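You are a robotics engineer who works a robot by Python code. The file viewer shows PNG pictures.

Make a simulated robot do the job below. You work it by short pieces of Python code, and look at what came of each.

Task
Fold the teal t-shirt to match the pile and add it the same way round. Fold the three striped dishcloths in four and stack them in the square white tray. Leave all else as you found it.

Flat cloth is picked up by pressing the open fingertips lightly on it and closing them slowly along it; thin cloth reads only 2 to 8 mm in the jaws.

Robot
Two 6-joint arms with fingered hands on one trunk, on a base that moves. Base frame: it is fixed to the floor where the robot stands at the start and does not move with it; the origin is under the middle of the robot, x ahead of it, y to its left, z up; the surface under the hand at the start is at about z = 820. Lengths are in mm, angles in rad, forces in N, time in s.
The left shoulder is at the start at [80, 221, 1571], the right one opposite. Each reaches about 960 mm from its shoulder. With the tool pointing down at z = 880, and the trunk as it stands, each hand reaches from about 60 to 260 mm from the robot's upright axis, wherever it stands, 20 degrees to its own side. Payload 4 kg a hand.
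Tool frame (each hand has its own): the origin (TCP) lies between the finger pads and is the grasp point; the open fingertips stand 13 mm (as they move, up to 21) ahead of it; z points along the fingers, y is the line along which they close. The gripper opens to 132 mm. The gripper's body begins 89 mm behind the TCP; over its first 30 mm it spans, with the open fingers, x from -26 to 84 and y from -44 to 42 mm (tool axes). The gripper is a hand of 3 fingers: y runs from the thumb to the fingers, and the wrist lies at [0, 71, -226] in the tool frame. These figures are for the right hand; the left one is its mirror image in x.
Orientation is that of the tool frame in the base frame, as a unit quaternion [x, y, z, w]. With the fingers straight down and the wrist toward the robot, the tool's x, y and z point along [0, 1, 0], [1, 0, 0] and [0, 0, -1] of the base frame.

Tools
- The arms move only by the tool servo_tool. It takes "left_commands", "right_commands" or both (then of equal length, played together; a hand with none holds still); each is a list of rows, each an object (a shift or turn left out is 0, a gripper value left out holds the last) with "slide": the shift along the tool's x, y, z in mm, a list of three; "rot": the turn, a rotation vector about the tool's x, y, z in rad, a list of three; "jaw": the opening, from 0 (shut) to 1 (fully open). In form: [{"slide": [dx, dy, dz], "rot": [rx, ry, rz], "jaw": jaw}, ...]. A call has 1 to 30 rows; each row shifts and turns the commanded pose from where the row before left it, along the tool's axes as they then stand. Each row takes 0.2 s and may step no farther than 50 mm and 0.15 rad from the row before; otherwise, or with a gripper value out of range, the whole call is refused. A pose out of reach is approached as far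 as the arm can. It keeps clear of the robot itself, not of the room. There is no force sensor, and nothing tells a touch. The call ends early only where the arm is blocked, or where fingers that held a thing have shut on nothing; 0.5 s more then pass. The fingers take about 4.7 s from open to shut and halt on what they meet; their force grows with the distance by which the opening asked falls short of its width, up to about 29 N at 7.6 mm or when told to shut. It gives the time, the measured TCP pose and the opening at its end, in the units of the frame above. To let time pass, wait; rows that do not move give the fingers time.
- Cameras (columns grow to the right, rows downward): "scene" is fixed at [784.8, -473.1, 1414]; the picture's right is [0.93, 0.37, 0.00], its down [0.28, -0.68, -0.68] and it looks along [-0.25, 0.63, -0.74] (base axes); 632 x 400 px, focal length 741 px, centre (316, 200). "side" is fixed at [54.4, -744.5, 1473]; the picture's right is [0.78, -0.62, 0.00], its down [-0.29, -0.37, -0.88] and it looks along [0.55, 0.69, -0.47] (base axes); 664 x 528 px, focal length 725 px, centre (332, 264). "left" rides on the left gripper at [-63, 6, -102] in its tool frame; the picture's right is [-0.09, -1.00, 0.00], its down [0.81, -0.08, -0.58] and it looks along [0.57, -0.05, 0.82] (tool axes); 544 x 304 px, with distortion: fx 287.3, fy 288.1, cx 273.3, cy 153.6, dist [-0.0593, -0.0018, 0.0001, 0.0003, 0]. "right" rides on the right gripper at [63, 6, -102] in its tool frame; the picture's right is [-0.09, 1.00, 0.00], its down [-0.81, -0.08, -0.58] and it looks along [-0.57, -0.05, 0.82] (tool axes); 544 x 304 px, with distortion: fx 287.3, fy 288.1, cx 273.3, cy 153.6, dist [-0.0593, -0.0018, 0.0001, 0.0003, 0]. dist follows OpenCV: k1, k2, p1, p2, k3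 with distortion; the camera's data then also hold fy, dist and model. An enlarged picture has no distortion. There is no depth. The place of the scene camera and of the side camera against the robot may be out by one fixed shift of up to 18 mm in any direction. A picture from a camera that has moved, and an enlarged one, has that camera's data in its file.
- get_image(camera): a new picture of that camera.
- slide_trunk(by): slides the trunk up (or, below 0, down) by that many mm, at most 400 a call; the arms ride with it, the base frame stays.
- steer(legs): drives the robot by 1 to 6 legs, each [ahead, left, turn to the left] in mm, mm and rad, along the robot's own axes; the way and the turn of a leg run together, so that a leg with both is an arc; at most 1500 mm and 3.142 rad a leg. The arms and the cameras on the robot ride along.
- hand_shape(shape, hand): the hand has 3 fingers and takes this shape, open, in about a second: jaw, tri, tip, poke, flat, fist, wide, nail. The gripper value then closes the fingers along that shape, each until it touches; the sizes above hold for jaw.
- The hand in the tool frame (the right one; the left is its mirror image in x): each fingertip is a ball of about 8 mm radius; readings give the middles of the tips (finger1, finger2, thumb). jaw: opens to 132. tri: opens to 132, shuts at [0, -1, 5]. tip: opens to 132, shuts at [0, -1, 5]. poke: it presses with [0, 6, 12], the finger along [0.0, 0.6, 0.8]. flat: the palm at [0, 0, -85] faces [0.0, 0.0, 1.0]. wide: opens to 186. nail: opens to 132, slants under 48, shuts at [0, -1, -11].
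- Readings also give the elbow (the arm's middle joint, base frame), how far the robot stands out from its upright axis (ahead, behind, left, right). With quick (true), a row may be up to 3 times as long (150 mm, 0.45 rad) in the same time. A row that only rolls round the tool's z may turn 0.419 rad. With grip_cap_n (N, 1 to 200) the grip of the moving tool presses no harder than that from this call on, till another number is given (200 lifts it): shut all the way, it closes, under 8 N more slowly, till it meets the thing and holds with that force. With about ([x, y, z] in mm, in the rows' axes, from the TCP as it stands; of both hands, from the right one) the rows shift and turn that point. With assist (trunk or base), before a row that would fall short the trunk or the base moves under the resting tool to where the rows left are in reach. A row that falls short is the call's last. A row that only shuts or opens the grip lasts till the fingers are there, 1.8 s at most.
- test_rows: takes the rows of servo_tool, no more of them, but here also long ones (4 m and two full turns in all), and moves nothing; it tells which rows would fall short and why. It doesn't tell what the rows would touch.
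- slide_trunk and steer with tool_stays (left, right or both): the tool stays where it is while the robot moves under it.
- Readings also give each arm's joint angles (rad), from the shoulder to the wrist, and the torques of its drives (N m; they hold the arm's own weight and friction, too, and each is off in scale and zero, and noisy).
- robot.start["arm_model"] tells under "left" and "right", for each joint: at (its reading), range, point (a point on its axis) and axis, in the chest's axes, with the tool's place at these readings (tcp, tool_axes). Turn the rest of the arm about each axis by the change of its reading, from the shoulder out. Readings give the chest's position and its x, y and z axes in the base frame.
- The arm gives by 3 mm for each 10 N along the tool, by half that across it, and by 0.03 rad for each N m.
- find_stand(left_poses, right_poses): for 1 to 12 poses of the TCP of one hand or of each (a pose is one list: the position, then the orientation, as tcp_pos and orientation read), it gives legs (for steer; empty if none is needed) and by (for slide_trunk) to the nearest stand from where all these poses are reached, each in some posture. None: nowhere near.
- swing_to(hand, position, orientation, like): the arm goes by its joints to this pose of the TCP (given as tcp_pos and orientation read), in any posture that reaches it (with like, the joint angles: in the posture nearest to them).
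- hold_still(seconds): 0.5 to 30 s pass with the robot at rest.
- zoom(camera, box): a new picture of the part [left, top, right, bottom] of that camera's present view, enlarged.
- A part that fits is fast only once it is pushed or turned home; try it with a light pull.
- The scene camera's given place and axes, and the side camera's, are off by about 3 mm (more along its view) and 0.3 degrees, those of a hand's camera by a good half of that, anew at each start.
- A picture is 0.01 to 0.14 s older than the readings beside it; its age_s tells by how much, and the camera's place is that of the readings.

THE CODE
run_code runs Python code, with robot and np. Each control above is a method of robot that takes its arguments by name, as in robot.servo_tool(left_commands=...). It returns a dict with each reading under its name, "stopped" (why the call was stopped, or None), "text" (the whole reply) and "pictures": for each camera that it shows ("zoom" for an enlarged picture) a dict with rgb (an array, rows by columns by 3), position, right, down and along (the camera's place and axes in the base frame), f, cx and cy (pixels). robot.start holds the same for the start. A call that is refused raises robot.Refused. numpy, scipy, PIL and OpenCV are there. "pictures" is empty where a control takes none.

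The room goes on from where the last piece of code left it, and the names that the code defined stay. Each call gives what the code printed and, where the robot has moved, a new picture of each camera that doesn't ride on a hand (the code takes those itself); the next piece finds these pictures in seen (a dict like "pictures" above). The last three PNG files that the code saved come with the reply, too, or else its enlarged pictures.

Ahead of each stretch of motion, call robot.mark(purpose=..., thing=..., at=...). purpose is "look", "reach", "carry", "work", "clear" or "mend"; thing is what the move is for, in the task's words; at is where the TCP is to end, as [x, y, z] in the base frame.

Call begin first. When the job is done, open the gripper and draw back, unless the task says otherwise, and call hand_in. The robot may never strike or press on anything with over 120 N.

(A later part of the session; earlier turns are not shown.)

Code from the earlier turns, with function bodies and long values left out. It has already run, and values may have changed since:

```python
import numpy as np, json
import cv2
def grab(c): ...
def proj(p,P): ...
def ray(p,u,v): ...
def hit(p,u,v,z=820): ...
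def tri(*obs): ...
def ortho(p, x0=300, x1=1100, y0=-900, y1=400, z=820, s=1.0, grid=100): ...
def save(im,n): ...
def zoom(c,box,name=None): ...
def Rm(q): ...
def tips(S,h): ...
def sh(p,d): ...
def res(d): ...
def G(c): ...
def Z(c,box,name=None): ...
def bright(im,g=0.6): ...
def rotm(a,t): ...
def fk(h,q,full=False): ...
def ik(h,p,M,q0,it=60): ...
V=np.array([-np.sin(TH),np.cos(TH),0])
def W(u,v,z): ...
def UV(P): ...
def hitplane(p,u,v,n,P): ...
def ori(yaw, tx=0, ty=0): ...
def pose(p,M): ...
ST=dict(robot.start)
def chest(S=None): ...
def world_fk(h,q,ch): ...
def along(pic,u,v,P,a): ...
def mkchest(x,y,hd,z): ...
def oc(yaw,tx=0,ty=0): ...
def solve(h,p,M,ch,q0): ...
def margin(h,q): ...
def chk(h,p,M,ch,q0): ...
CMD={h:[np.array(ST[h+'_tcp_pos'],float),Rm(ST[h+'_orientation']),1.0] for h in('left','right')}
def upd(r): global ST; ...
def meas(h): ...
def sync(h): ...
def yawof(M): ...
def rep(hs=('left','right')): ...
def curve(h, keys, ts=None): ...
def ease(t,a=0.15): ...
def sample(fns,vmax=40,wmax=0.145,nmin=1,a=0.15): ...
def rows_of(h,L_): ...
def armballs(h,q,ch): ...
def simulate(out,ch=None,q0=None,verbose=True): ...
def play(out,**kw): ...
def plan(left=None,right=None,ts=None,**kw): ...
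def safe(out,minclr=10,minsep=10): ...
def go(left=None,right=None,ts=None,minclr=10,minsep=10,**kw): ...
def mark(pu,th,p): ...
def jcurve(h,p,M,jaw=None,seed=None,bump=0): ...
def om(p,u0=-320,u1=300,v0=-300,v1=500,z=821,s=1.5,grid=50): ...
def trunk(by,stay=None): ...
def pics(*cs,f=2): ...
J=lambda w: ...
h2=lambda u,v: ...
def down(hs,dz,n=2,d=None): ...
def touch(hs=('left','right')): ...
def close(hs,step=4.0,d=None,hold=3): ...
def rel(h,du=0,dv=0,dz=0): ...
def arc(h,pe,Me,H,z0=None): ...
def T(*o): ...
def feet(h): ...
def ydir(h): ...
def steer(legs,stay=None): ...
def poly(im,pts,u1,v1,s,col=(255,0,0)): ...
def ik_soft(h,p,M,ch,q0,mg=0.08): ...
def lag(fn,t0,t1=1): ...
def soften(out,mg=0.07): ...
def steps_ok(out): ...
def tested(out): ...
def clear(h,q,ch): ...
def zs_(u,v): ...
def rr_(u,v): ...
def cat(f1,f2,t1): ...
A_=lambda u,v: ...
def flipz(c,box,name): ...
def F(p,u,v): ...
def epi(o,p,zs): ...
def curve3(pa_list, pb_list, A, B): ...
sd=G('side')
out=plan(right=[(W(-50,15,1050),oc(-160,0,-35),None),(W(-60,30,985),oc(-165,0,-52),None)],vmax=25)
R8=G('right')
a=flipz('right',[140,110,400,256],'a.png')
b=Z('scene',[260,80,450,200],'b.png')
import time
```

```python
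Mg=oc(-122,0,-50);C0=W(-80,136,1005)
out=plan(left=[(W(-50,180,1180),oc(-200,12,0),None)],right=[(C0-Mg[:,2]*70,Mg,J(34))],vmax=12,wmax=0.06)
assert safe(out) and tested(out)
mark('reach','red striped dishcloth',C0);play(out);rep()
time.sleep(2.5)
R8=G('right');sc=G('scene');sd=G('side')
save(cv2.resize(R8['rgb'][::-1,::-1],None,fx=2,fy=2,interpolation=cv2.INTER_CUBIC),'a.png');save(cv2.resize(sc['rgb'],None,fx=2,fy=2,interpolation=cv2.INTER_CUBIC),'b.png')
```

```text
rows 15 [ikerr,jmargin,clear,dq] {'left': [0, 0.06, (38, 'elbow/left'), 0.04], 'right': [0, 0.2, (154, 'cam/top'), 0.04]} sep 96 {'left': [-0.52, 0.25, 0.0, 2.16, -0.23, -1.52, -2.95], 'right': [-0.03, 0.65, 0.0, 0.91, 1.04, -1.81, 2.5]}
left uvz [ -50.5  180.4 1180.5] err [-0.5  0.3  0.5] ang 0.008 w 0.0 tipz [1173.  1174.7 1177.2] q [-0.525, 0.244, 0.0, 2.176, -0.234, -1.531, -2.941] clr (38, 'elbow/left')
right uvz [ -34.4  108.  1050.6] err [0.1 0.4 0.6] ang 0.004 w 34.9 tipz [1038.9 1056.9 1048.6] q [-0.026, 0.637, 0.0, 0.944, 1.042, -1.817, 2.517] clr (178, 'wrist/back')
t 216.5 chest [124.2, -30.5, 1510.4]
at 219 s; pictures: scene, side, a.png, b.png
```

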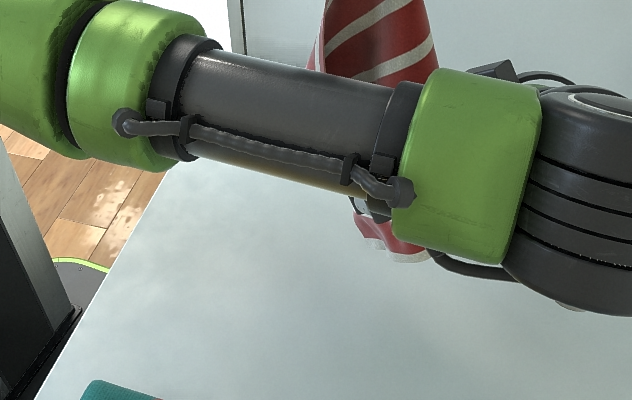

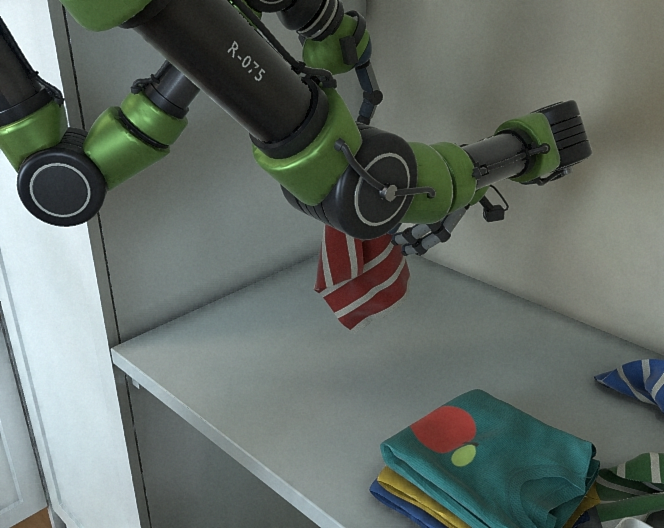

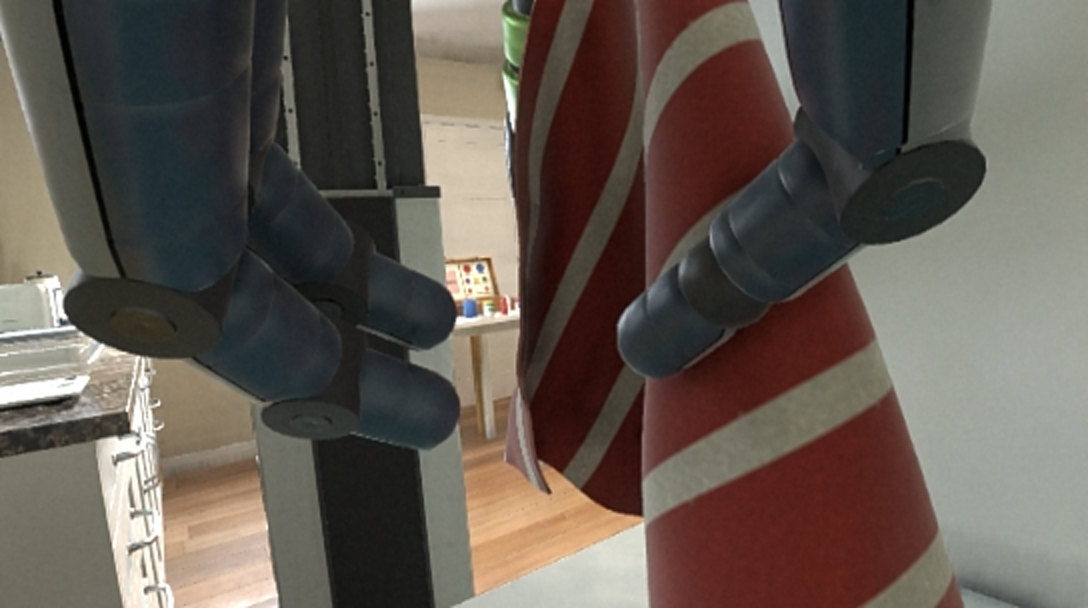

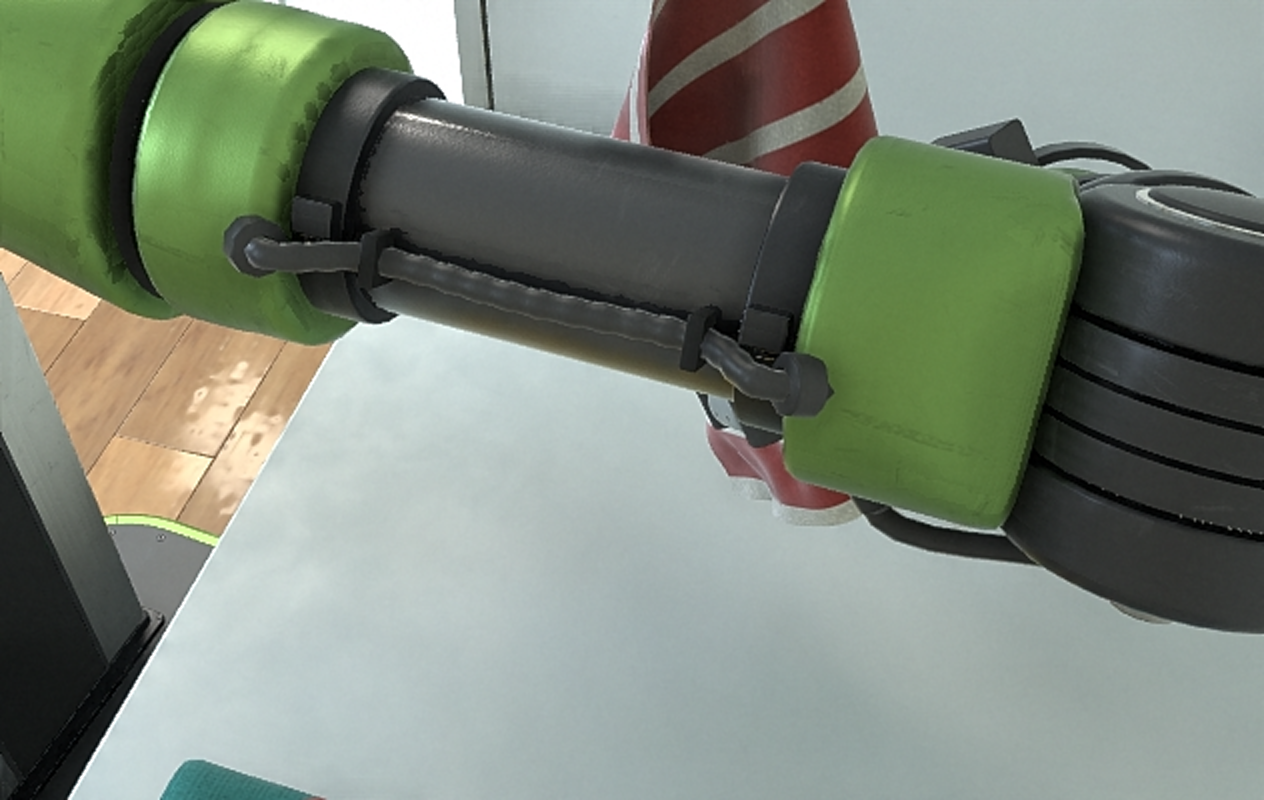

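```python
a=flipz('right',[200,20,350,104],'a.png');b=Z('side',[300,220,420,315],'b.png')
```

```text
at 223 s; pictures: a.png, b.png
```

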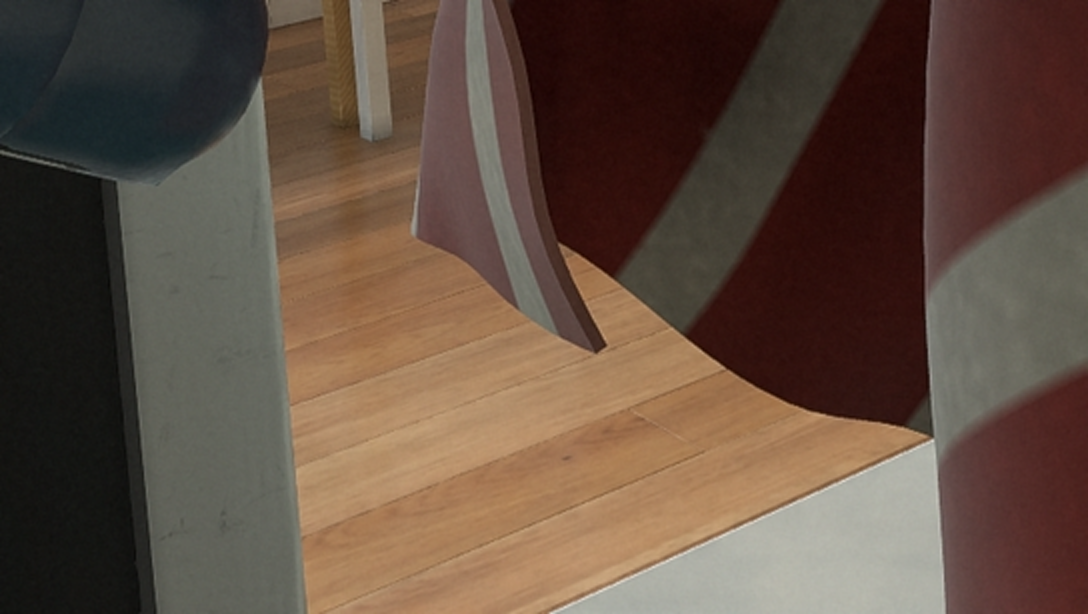

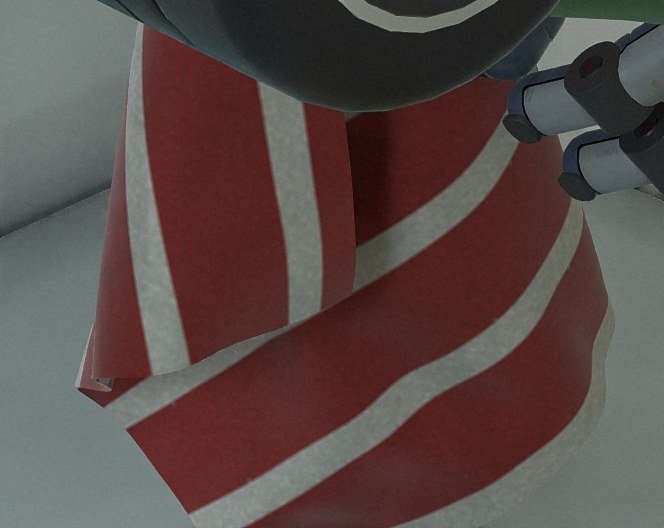

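```python
print('R2',T(F(a,598,351),(b,354,292)),T(F(a,558,336),(b,322,310)),T(F(a,517,308),(b,289,324)),T(F(a,417,237),(b,190,365)))
print('edge',curve3([(550,220),(530,100),(508,5)],[(354,292),(355,230),(351,170),(346,115),(340,50)],lambda u,v:F(a,u,v),lambda u,v:(b,u,v)))
print('fold',T(F(a,927,300),(b,400,375)),curve3([(927,300),(938,455)],[(190,513),(300,447),(400,375),(490,320),(540,250),(570,200)],lambda u,v:F(a,u,v),lambda u,v:(b,u,v)))
print(feet('right'))
```

```text
R2 (array([-73.7, 136.5, 995.1]), [1.4, 1.4]) (array([-83. , 138.8, 992.7]), [1.3, 1.3]) (array([-92.8, 140.9, 991.7]), [1.3, 1.3]) (array([-121.8,  147.3,  989. ]), [1.4, 1.4])
edge [([-77.0, 134.0, 1005.0], 0.0), ([-78.0, 134.0, 1015.0], 0.2), ([-80.0, 133.0, 1024.0], 0.0)]
fold (array([-57.1, 145. , 982.7]), [19.0, 19.0]) [([-18.0, 116.0, 1015.0], 11.2), ([-16.0, 117.0, 1011.0], 4.0)]
[[-44.6, 84.4, 1038.9], [-57.8, 92.6, 1056.9], [-22.9, 131.9, 1048.6]]
at 223 s; pictures: none, as the robot has not moved
```

```python
rep(['left','right'])
pics('right','scene','side')
```

```text
left uvz [ -50.5  180.4 1180.5] err [-0.5  0.3  0.5] ang 0.008 w 0.0 tipz [1173.  1174.7 1177.2] q [-0.525, 0.244, 0.0, 2.176, -0.234, -1.531, -2.941] clr (38, 'elbow/left')
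right uvz [ -34.4  108.  1050.6] err [0.1 0.4 0.6] ang 0.004 w 34.9 tipz [1038.9 1056.9 1048.6] q [-0.026, 0.637, 0.0, 0.944, 1.042, -1.817, 2.517] clr (178, 'wrist/back')
t 216.5 chest [124.2, -30.5, 1510.4]
at 227 s; pictures: a.png, b.png, c.png
```

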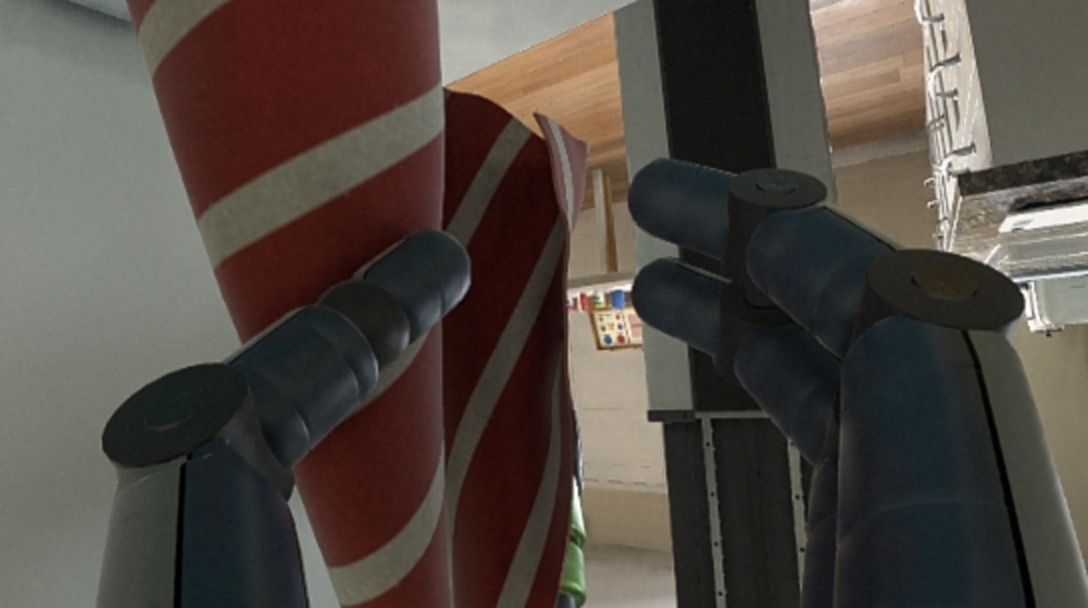

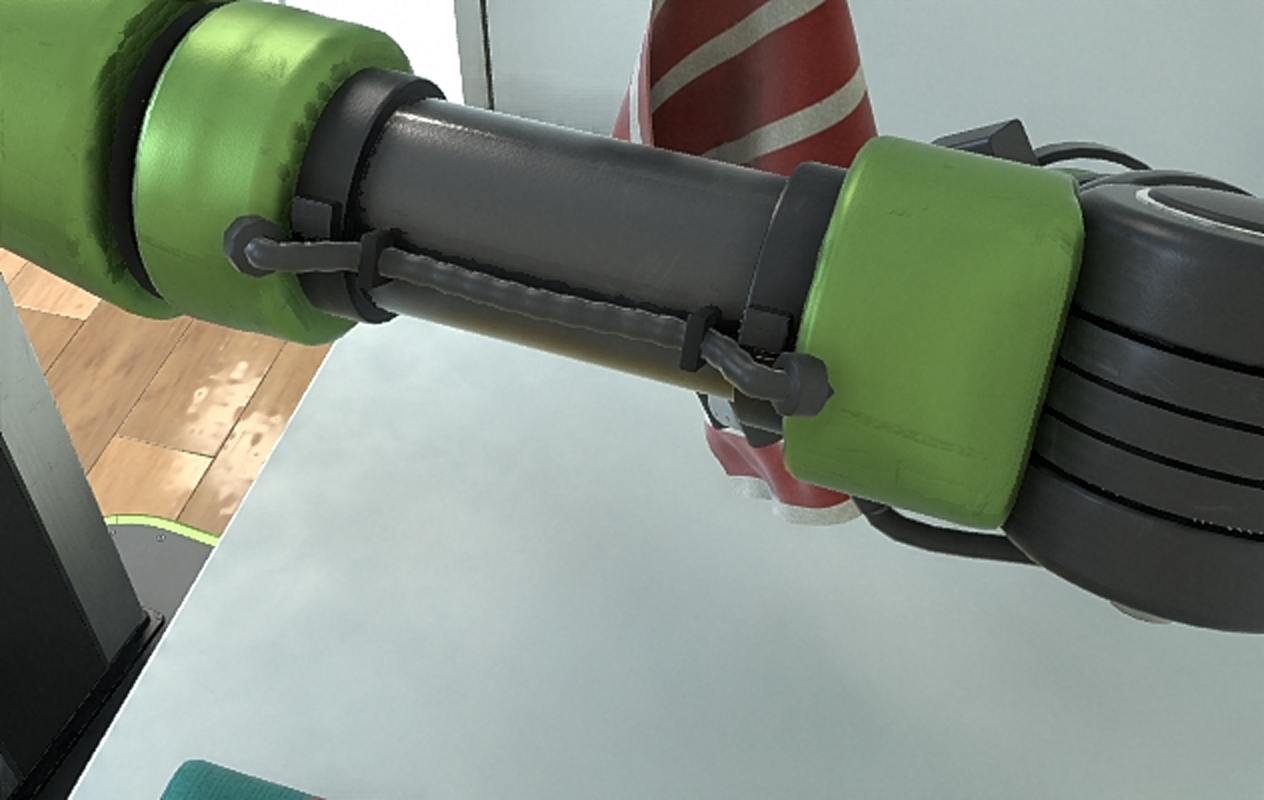

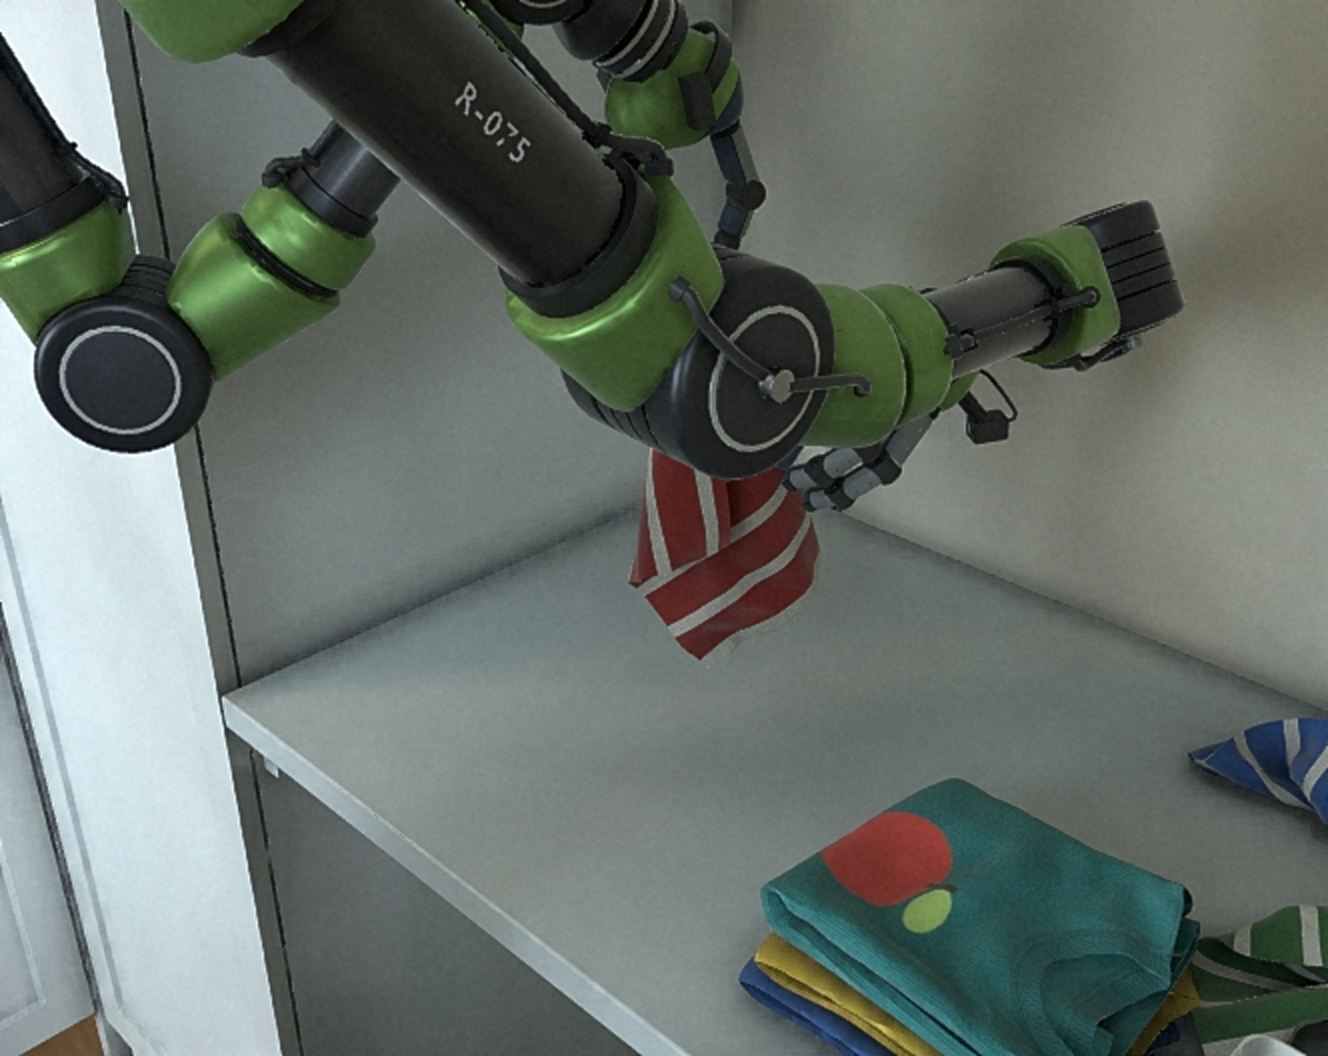

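```python
Mg2=oc(-130,0,-50)
pin=W(-88,137,1008)
tgt=pin-3*Mg2[:,2]
pre=tgt-22*Mg2[:,2]+3*Mg2[:,1]
mark('reach','red striped dishcloth',tgt)
go(right=[(pre,Mg2,J(36))],vmax=14)
rep(['right'])
pa=G('right');pb=Z('side',[270,200,450,345])
im=cv2.resize(pa['rgb'],None,fx=2,fy=2,interpolation=cv2.INTER_CUBIC)
for P,c in[(W(-73.7,136.5,995),(0,255,0)),(pin,(255,255,0)),(W(-93,141,992),(0,255,255)),(W(-80,133,1024),(255,0,255))]:
    q=proj(pa,P)*2;cv2.circle(im,(int(q[0]),int(q[1])),5,c,1)
save(im,'a.png');save(cv2.resize(pb['rgb'],None,fx=1.5,fy=1.5),'b.png')
```

```text
rows 5 [ikerr,jmargin,clear,dq] {'right': [0, 0.21, (184, 'wrist/back'), 0.07]} sep 91 {'right': [-0.02, 0.44, 0.0, 1.19, 1.06, -1.73, 2.63]}
right uvz [ -75.4  123.3 1025.5] err [-0.3  0.9  1.4] ang 0.005 w 36.4 tipz [1013.8 1031.5 1022.7] q [-0.017, 0.426, 0.0, 1.218, 1.061, -1.733, 2.639] clr (200, 'cam/top')
t 228.7 chest [123.3, -30.6, 1510.4]
at 229 s; pictures: scene, side, a.png, b.png
```

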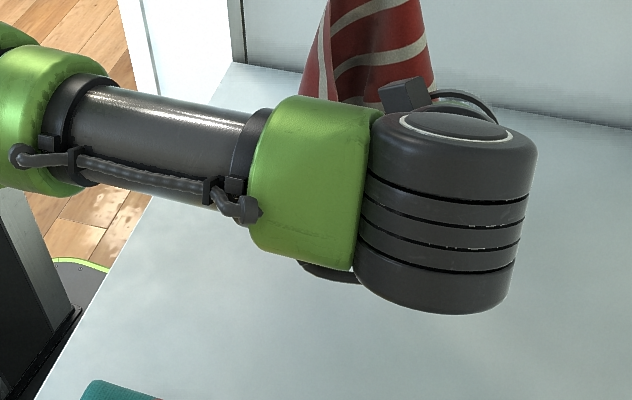

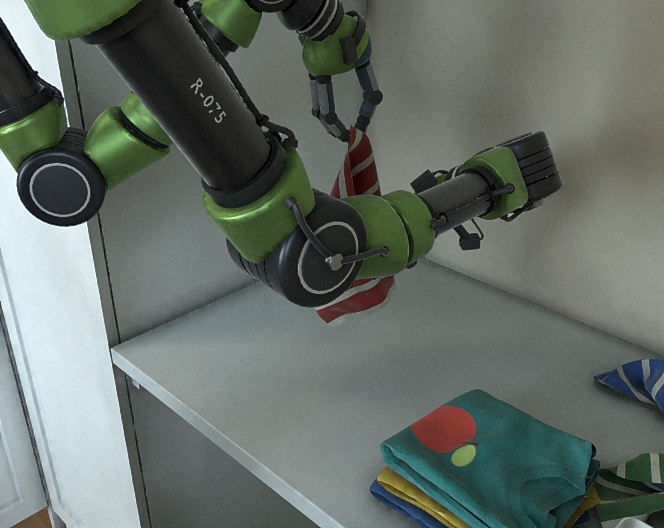

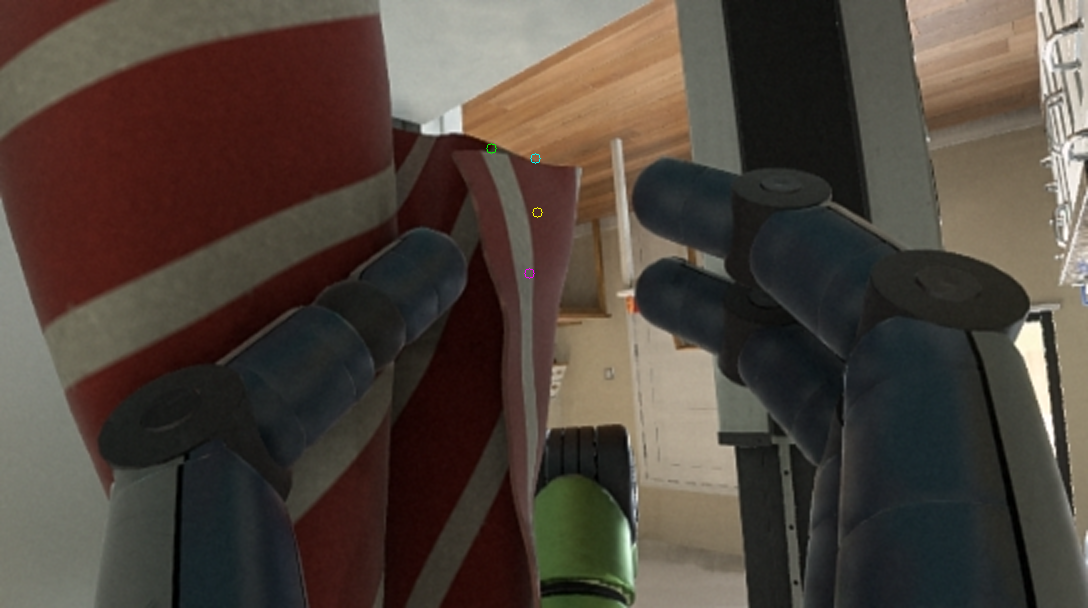

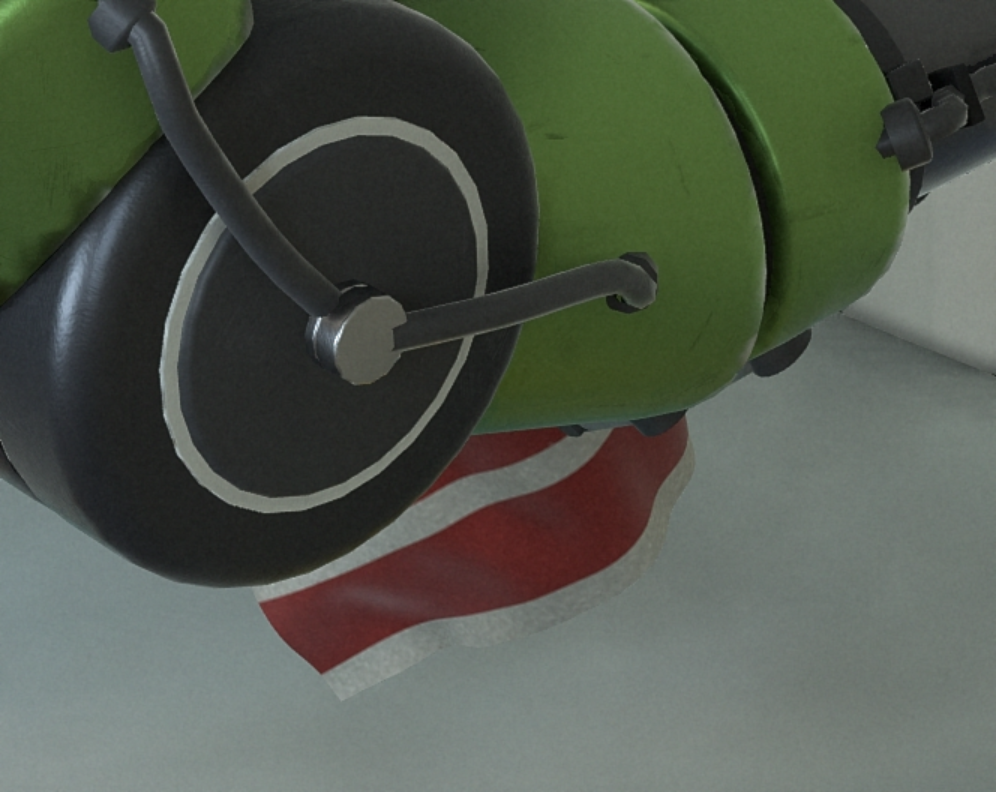

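```python
pa=G('right');save(cv2.resize(pa['rgb'],None,fx=2,fy=2,interpolation=cv2.INTER_CUBIC),'a.png')
for (u,v),z in[((453,152),995),((481,153),993),((508,155),992),((579,168),989),((478,225),1010),((503,300),1024)]:
    P=hit(pa,*h2(u,v),z);print(UV(P), (CMD['right'][1].T@(P-CMD['right'][0])).round(1))
```

```text
[-67.5 143.  995. ] [ 17.5 -20.8  24.3]
[-76.8 143.9 993. ] [ 14.1 -15.5  31.5]
[-85.1 143.1 992. ] [11.1 -9.6 36.6]
[-115.3  144.9  989. ] [-2.2  8.5 57.1]
[ -77.4  147.3 1010. ] [ -0.6 -17.7  22.6]
[-112.1  177.8 1024. ] [-41.  -18.7  49. ]
at 232 s; pictures: a.png
```

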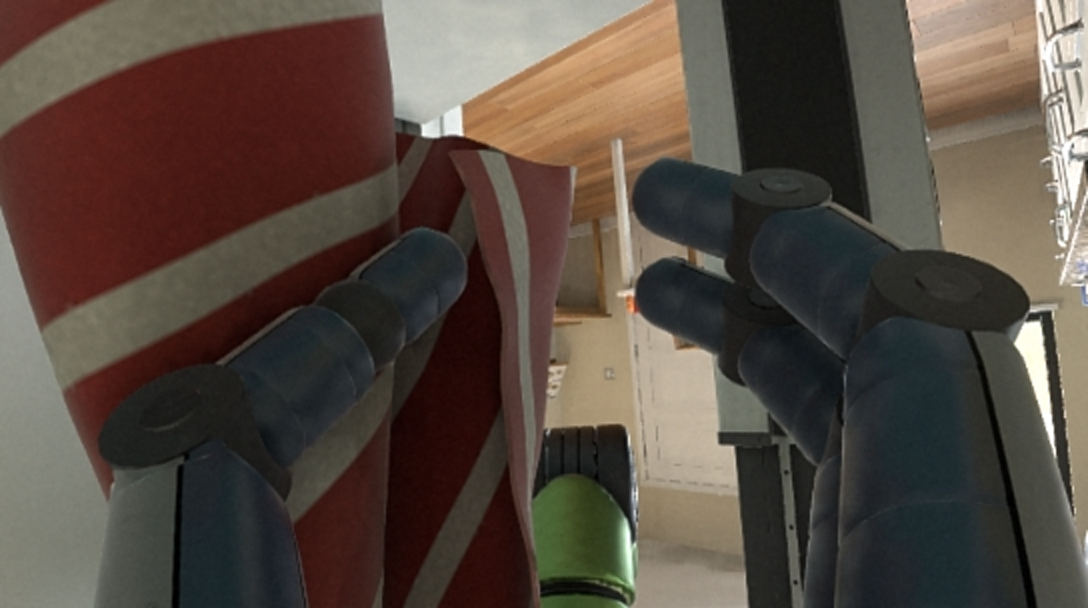

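```python
M=CMD['right'][1];p0=CMD['right'][0]
k1=p0+M@np.array([0,-11,10]);k2=p0+M@np.array([0,-12,34])
print(UV(k2))
mark('reach','red striped dishcloth',k2)
go(right=[(k1,M,J(36)),(k2,M,J(36))],vmax=12)
rep(['right'])
pa=G('right');save(cv2.resize(pa['rgb'],None,fx=2,fy=2,interpolation=cv2.INTER_CUBIC),'a.png')
```

```text
[ -87.5  148.3 1002.2]
rows 4 [ikerr,jmargin,clear,dq] {'right': [0, 0.3, (175, 'cam/top'), 0.04]} sep 79 {'right': [-0.06, 0.4, 0.0, 1.19, 1.06, -1.67, 2.61]}
right uvz [ -87.1  148.9 1003.6] err [0.3 0.6 1.4] ang 0.005 w 36.4 tipz [ 991.9 1009.6 1000.8] q [-0.065, 0.387, 0.0, 1.213, 1.058, -1.67, 2.625] clr (178, 'cam/top')
t 233.5 chest [123.2, -30.5, 1510.4]
at 234 s; pictures: scene, side, a.png
```

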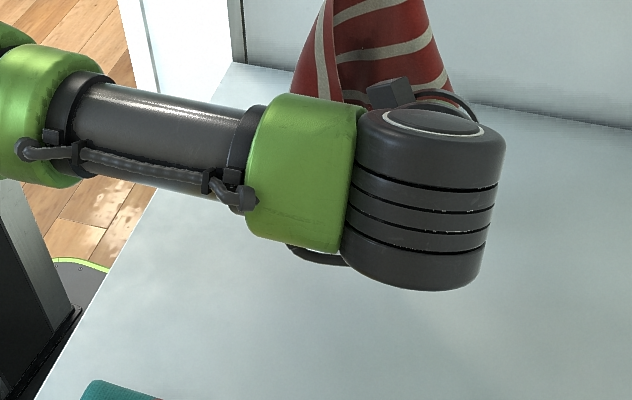

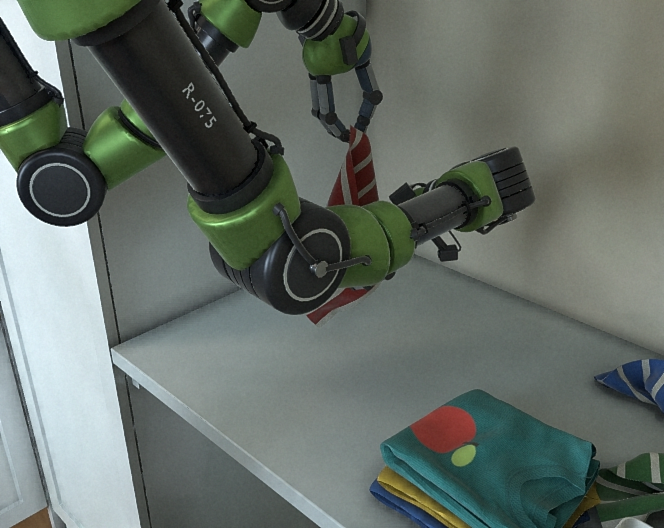

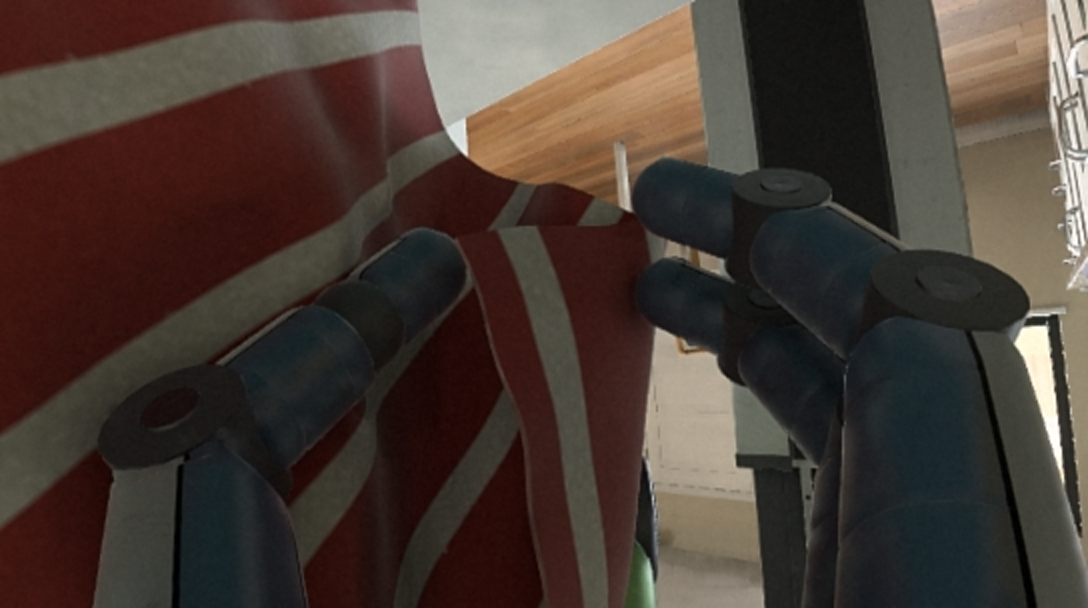

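```python
pl=G('left');save(cv2.resize(pl['rgb'],None,fx=2,fy=2,interpolation=cv2.INTER_CUBIC),'a.png')
pr=G('right')
pz=Z('right',[190,70,370,230]);save(cv2.resize(pz['rgb'],None,fx=2,fy=2,interpolation=cv2.INTER_CUBIC),'b.png');print(pz['rgb'].shape)
M=CMD['right'][1];p0=meas('right')[0]
for (u,v) in[(457,238),(497,229),(538,226),(640,222),(520,430),(560,430),(590,430)]:
    o,d=ray(pr,*h2(u,v));d=d/(d@np.array(pr['along']))
    print((u,v),[ (M.T@(o+d*s-p0)).round(0).tolist() for s in(110,125,140)], UV(o+d*125))
```

```text
(307, 544, 3)
(457, 238) [[13.0, -16.0, -5.0], [6.0, -19.0, 8.0], [-1.0, -22.0, 22.0]] [-76.6 165.5 993.8]
(497, 229) [[13.0, -9.0, -4.0], [7.0, -11.0, 9.0], [-0.0, -13.0, 23.0]] [-82.6 159.  992.5]
(538, 226) [[13.0, -1.0, -4.0], [6.0, -2.0, 10.0], [-1.0, -3.0, 23.0]] [-88.7 152.4 992.5]
(640, 222) [[12.0, 19.0, -3.0], [5.0, 21.0, 10.0], [-2.0, 22.0, 24.0]] [-103.9  136.2  993.2]
(520, 430) [[-18.0, -7.0, -26.0], [-29.0, -9.0, -16.0], [-41.0, -11.0, -5.0]] [ -86.5  160.1 1036.3]
(560, 430) [[-19.0, 0.0, -26.0], [-30.0, -0.0, -16.0], [-41.0, -1.0, -5.0]] [ -92.5  153.8 1036.9]
(590, 430) [[-19.0, 6.0, -26.0], [-31.0, 6.0, -16.0], [-42.0, 6.0, -5.0]] [ -97.   149.  1037.4]
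at 235 s; pictures: a.png, b.png
```

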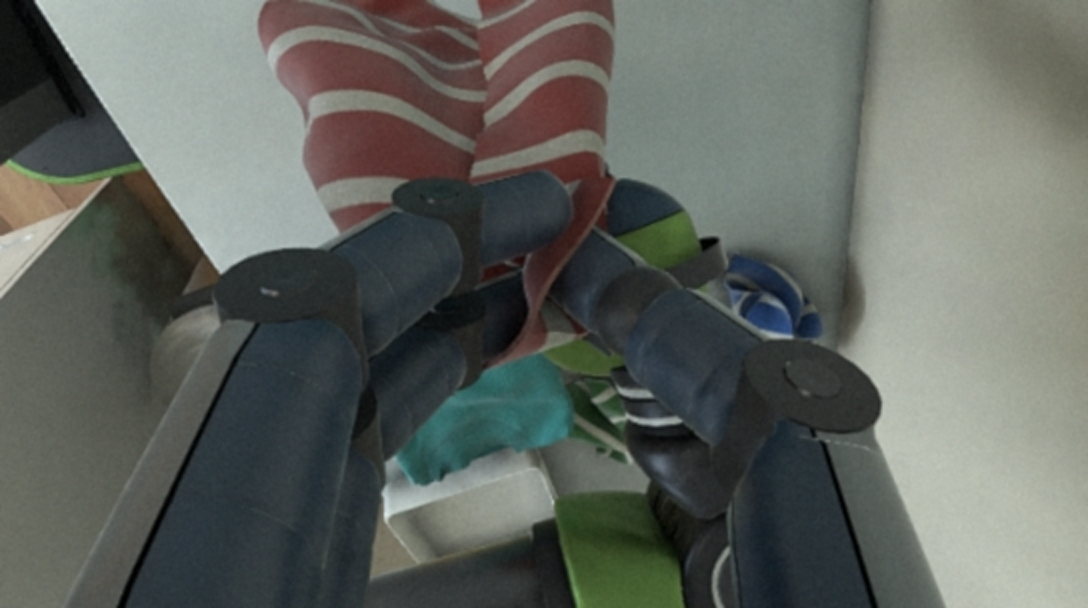

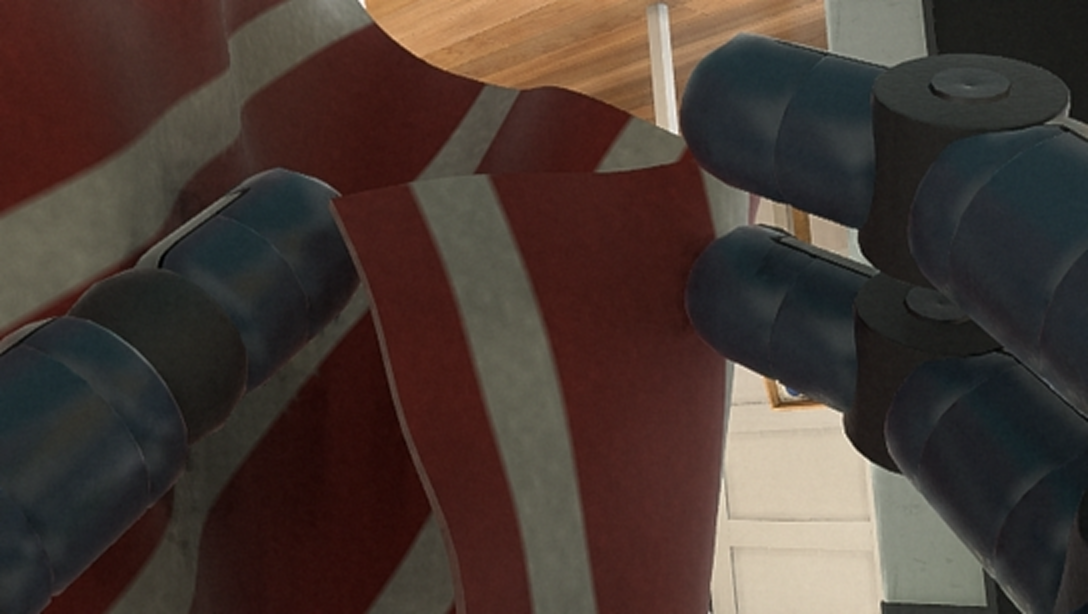

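```python
M=CMD['right'][1]
mark('reach','red striped dishcloth',CMD['right'][0]+M@np.array([-10,0,0]))
p0=CMD['right'][0]
out={'right':[(p0+M@np.array([-5,-1,1]),M,J(36)),(p0+M@np.array([-10,-2,2]),M,J(34))]}
p1=p0+M@np.array([-10,-2,2])
out['right']+=[(p1,M,J(w)) for w in(29,24,19,13,0,0,0,0)]
play(out)
rep(['right'])
print([ (M.T@(np.array(t)-meas('right')[0])).round(1) for t in tips(ST,'right')])
pa=G('right');save(cv2.resize(pa['rgb'],None,fx=2,fy=2,interpolation=cv2.INTER_CUBIC),'a.png')
```

```text
right uvz [ -92.6  155.1 1009.8] err [-0.3  0.1  1.2] ang 0.005 w 8.4 tipz [ 998.9 1017.6 1010.2] q [-0.077, 0.367, 0.0, 1.262, 1.059, -1.674, 2.655] clr (184, 'cam/top')
t 238.0 chest [123.4, -30.5, 1510.4]
[array([12.6,  5.5,  2. ]), array([-11.7,   6.7,   1.9]), array([ 0.3, -3.1, -1. ])]
at 238 s; pictures: scene, side, a.png
```

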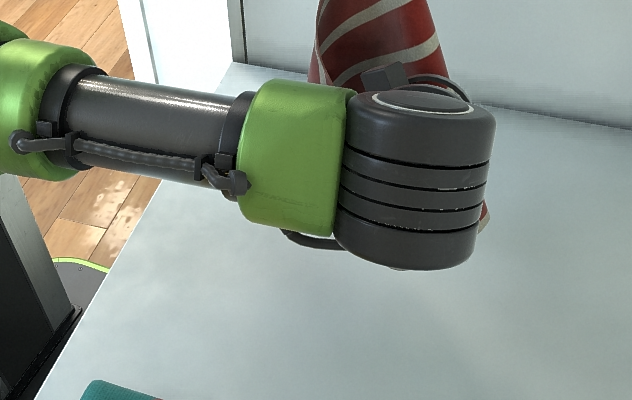

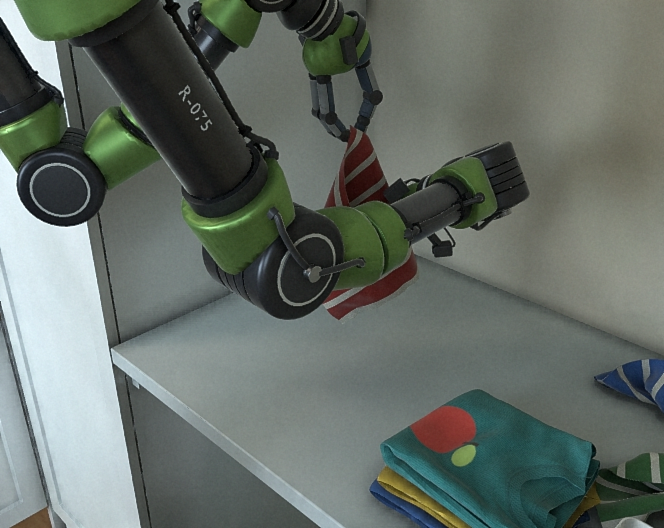

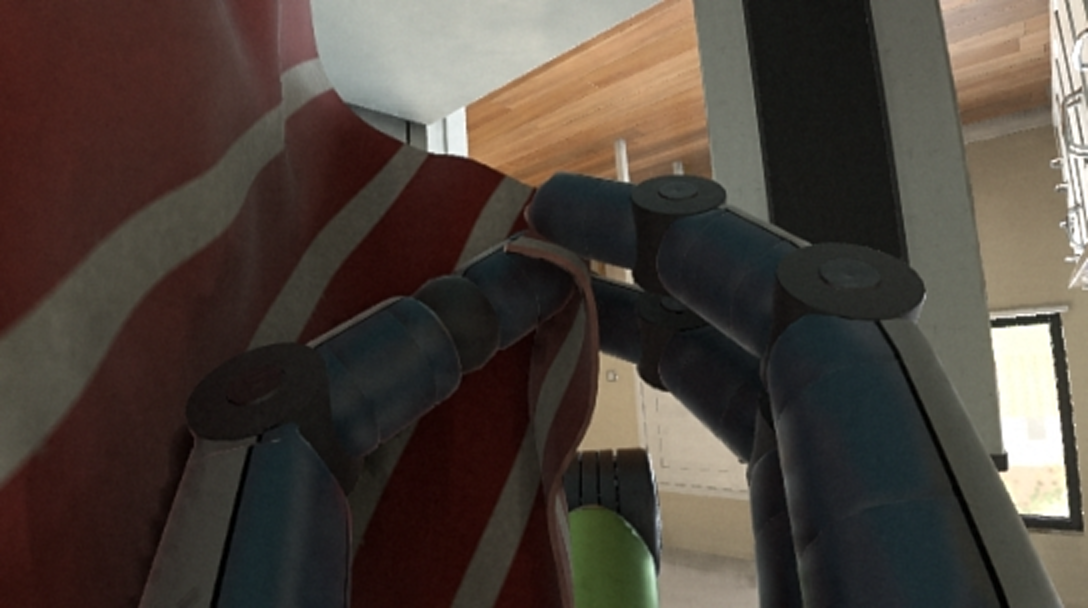

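```python
ch=chest()
for u0 in(-190,-140,-90,-40):
  for h,v,yaw in(('left',235,-178),('right',35,-165)):
    q=np.array(ST[h+'_joint angles'],float);row=[]
    for (du,z,tx) in[(0,1070,0),(70,990,-10),(150,900,-10),(90,915,15),(15,850,30),(15,850,45)]:
        qq,e=solve(h,W(u0+du,v,z),oc(yaw,tx,0),ch,q);row.append((round(e),round(margin(h,qq),2),clear(h,qq,ch)[0]));q=qq
    print(u0,h,row)
```

```text
-190 left [(0, np.float64(0.29), 92), (0, np.float64(0.45), 60), (0, np.float64(0.44), 24), (0, np.float64(0.8), 85), (0, np.float64(0.88), 90), (0, np.float64(0.77), 73)]
-190 right [(0, np.float64(0.07), 257), (0, np.float64(0.07), 176), (0, np.float64(0.12), 156), (0, np.float64(0.33), 97), (0, np.float64(0.7), 20), (0, np.float64(0.65), 3)]
-140 left [(0, np.float64(0.39), 74), (0, np.float64(0.4), 34), (0, np.float64(0.41), 14), (0, np.float64(0.77), 74), (0, np.float64(0.95), 90), (0, np.float64(0.93), 73)]
-140 right [(0, np.float64(0.07), 257), (0, np.float64(0.08), 176), (0, np.float64(0.13), 156), (0, np.float64(0.31), 97), (0, np.float64(0.82), 20), (0, np.float64(0.63), 3)]
-90 left [(0, np.float64(0.39), 50), (0, np.float64(0.36), 16), (0, np.float64(0.38), 25), (0, np.float64(0.71), 52), (0, np.float64(1.03), 90), (0, np.float64(1.03), 73)]
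-90 right [(0, np.float64(0.07), 243), (0, np.float64(0.09), 227), (0, np.float64(0.15), 156), (0, np.float64(0.32), 167), (0, np.float64(0.94), 20), (0, np.float64(0.62), 3)]
-40 left [(0, np.float64(0.35), 29), (0, np.float64(0.33), 17), (0, np.float64(0.39), 23), (0, np.float64(0.67), 26), (0, np.float64(1.13), 77), (0, np.float64(1.01), 73)]
-40 right [(0, np.float64(0.08), 229), (0, np.float64(0.1), 193), (0, np.float64(0.19), 113), (0, np.float64(0.33), 167), (0, np.float64(1.08), 20), (0, np.float64(0.6), 3)]
at 238 s; pictures: none, as the robot has not moved
```

```python
pL=W(-170,240,1080);pR=W(-170,50,1080)
mark('work','red striped dishcloth',pR)
out=plan(left=[(W(-105,215,1135),oc(-190,8,0),0),(pL,oc(-178,0,0),0)],right=[(W(-135,85,1035),oc(-142,0,-26),0),(pR,oc(-160,0,0),0)],ts=[.5,1],vmax=20)
print([round(np.linalg.norm(a[0]-b[0])) for a,b in zip(out['left'],out['right'])])
if safe(out): play(out)
rep()
upd(robot.hold_still(seconds=0.6))
a,b=pics('left','right')
```

```text
[176, 171, 167, 166, 166, 168, 170, 175, 181, 188, 190]
rows 11 [ikerr,jmargin,clear,dq] {'left': [0, 0.07, (38, 'elbow/left'), 0.05], 'right': [0, 0.11, (185, 'cam/top'), 0.15]} sep 66 {'left': [-0.63, -0.06, 0.0, 2.26, -0.48, -1.66, -2.53], 'right': [-0.16, -0.13, 0.0, 2.34, 0.2, -1.53, 2.9]}
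left uvz [-170.5  240.1 1080.1] err [-0.5  0.   0.1] ang 0.004 w 0.0 tipz [1074.6 1074.7 1075.4] q [-0.639, -0.065, 0.0, 2.272, -0.482, -1.665, -2.525] clr (87, 'fore/left')
right uvz [-169.7   51.  1081.4] err [0.2 1.  1.4] ang 0.003 w 5.6 tipz [1079.5 1079.4 1082.4] q [-0.171, -0.134, 0.0, 2.346, 0.188, -1.538, 2.904] clr (270, 'cam/top')
t 241.2 chest [121.9, -30.4, 1510.4]
at 242 s; pictures: scene, side, a.png, b.png
```

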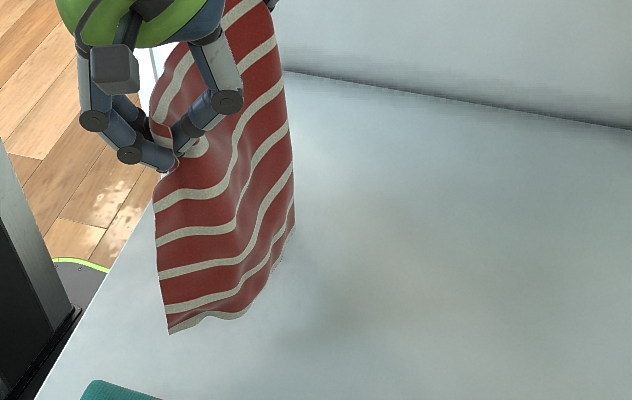

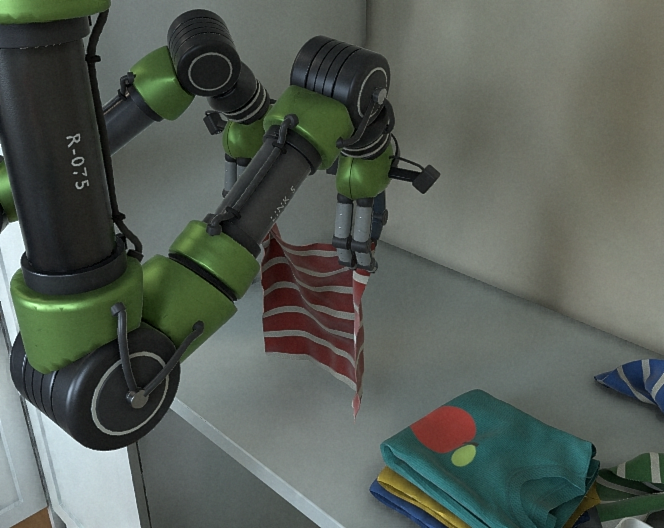

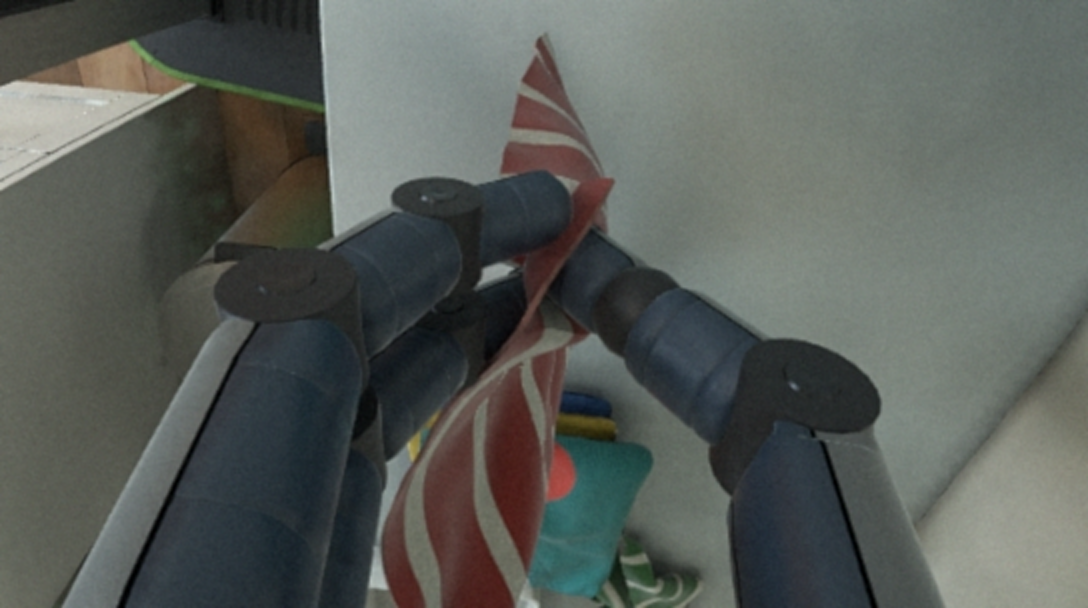

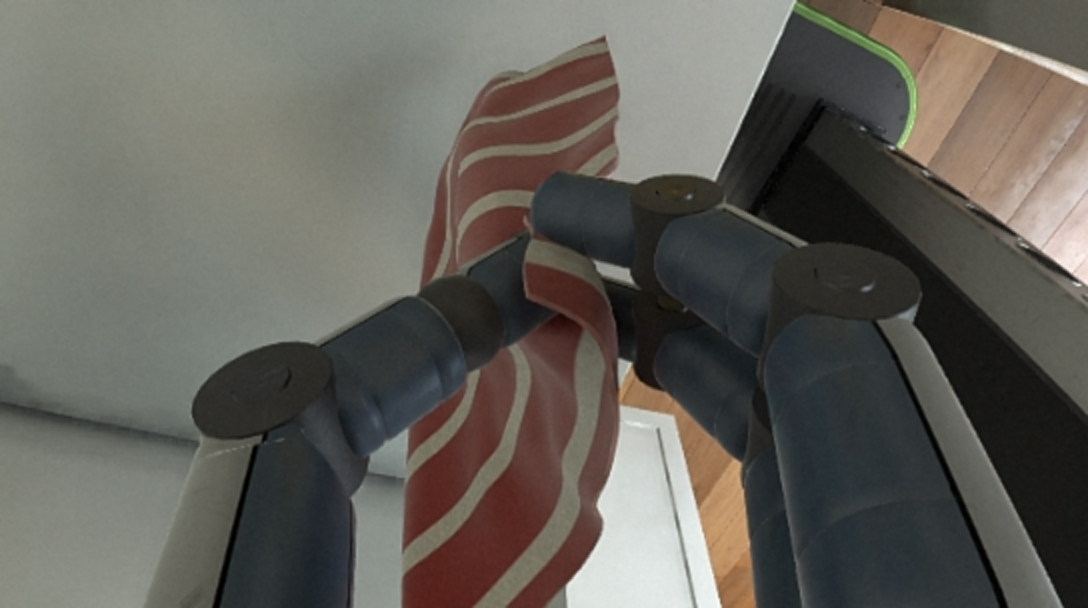

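```python
ps=Z('side',[230,210,410,430],'a.png');pc=Z('scene',[100,0,340,345],'b.png')
print(ps['rgb'].shape,pc['rgb'].shape)
save(cv2.resize(ps['rgb'],None,fx=2,fy=2,interpolation=cv2.INTER_CUBIC),'a.png');save(cv2.resize(pc['rgb'],None,fx=2,fy=2,interpolation=cv2.INTER_CUBIC),'b.png')
```

```text
(528, 664, 3) (400, 632, 3)
at 244 s; pictures: a.png, b.png
```

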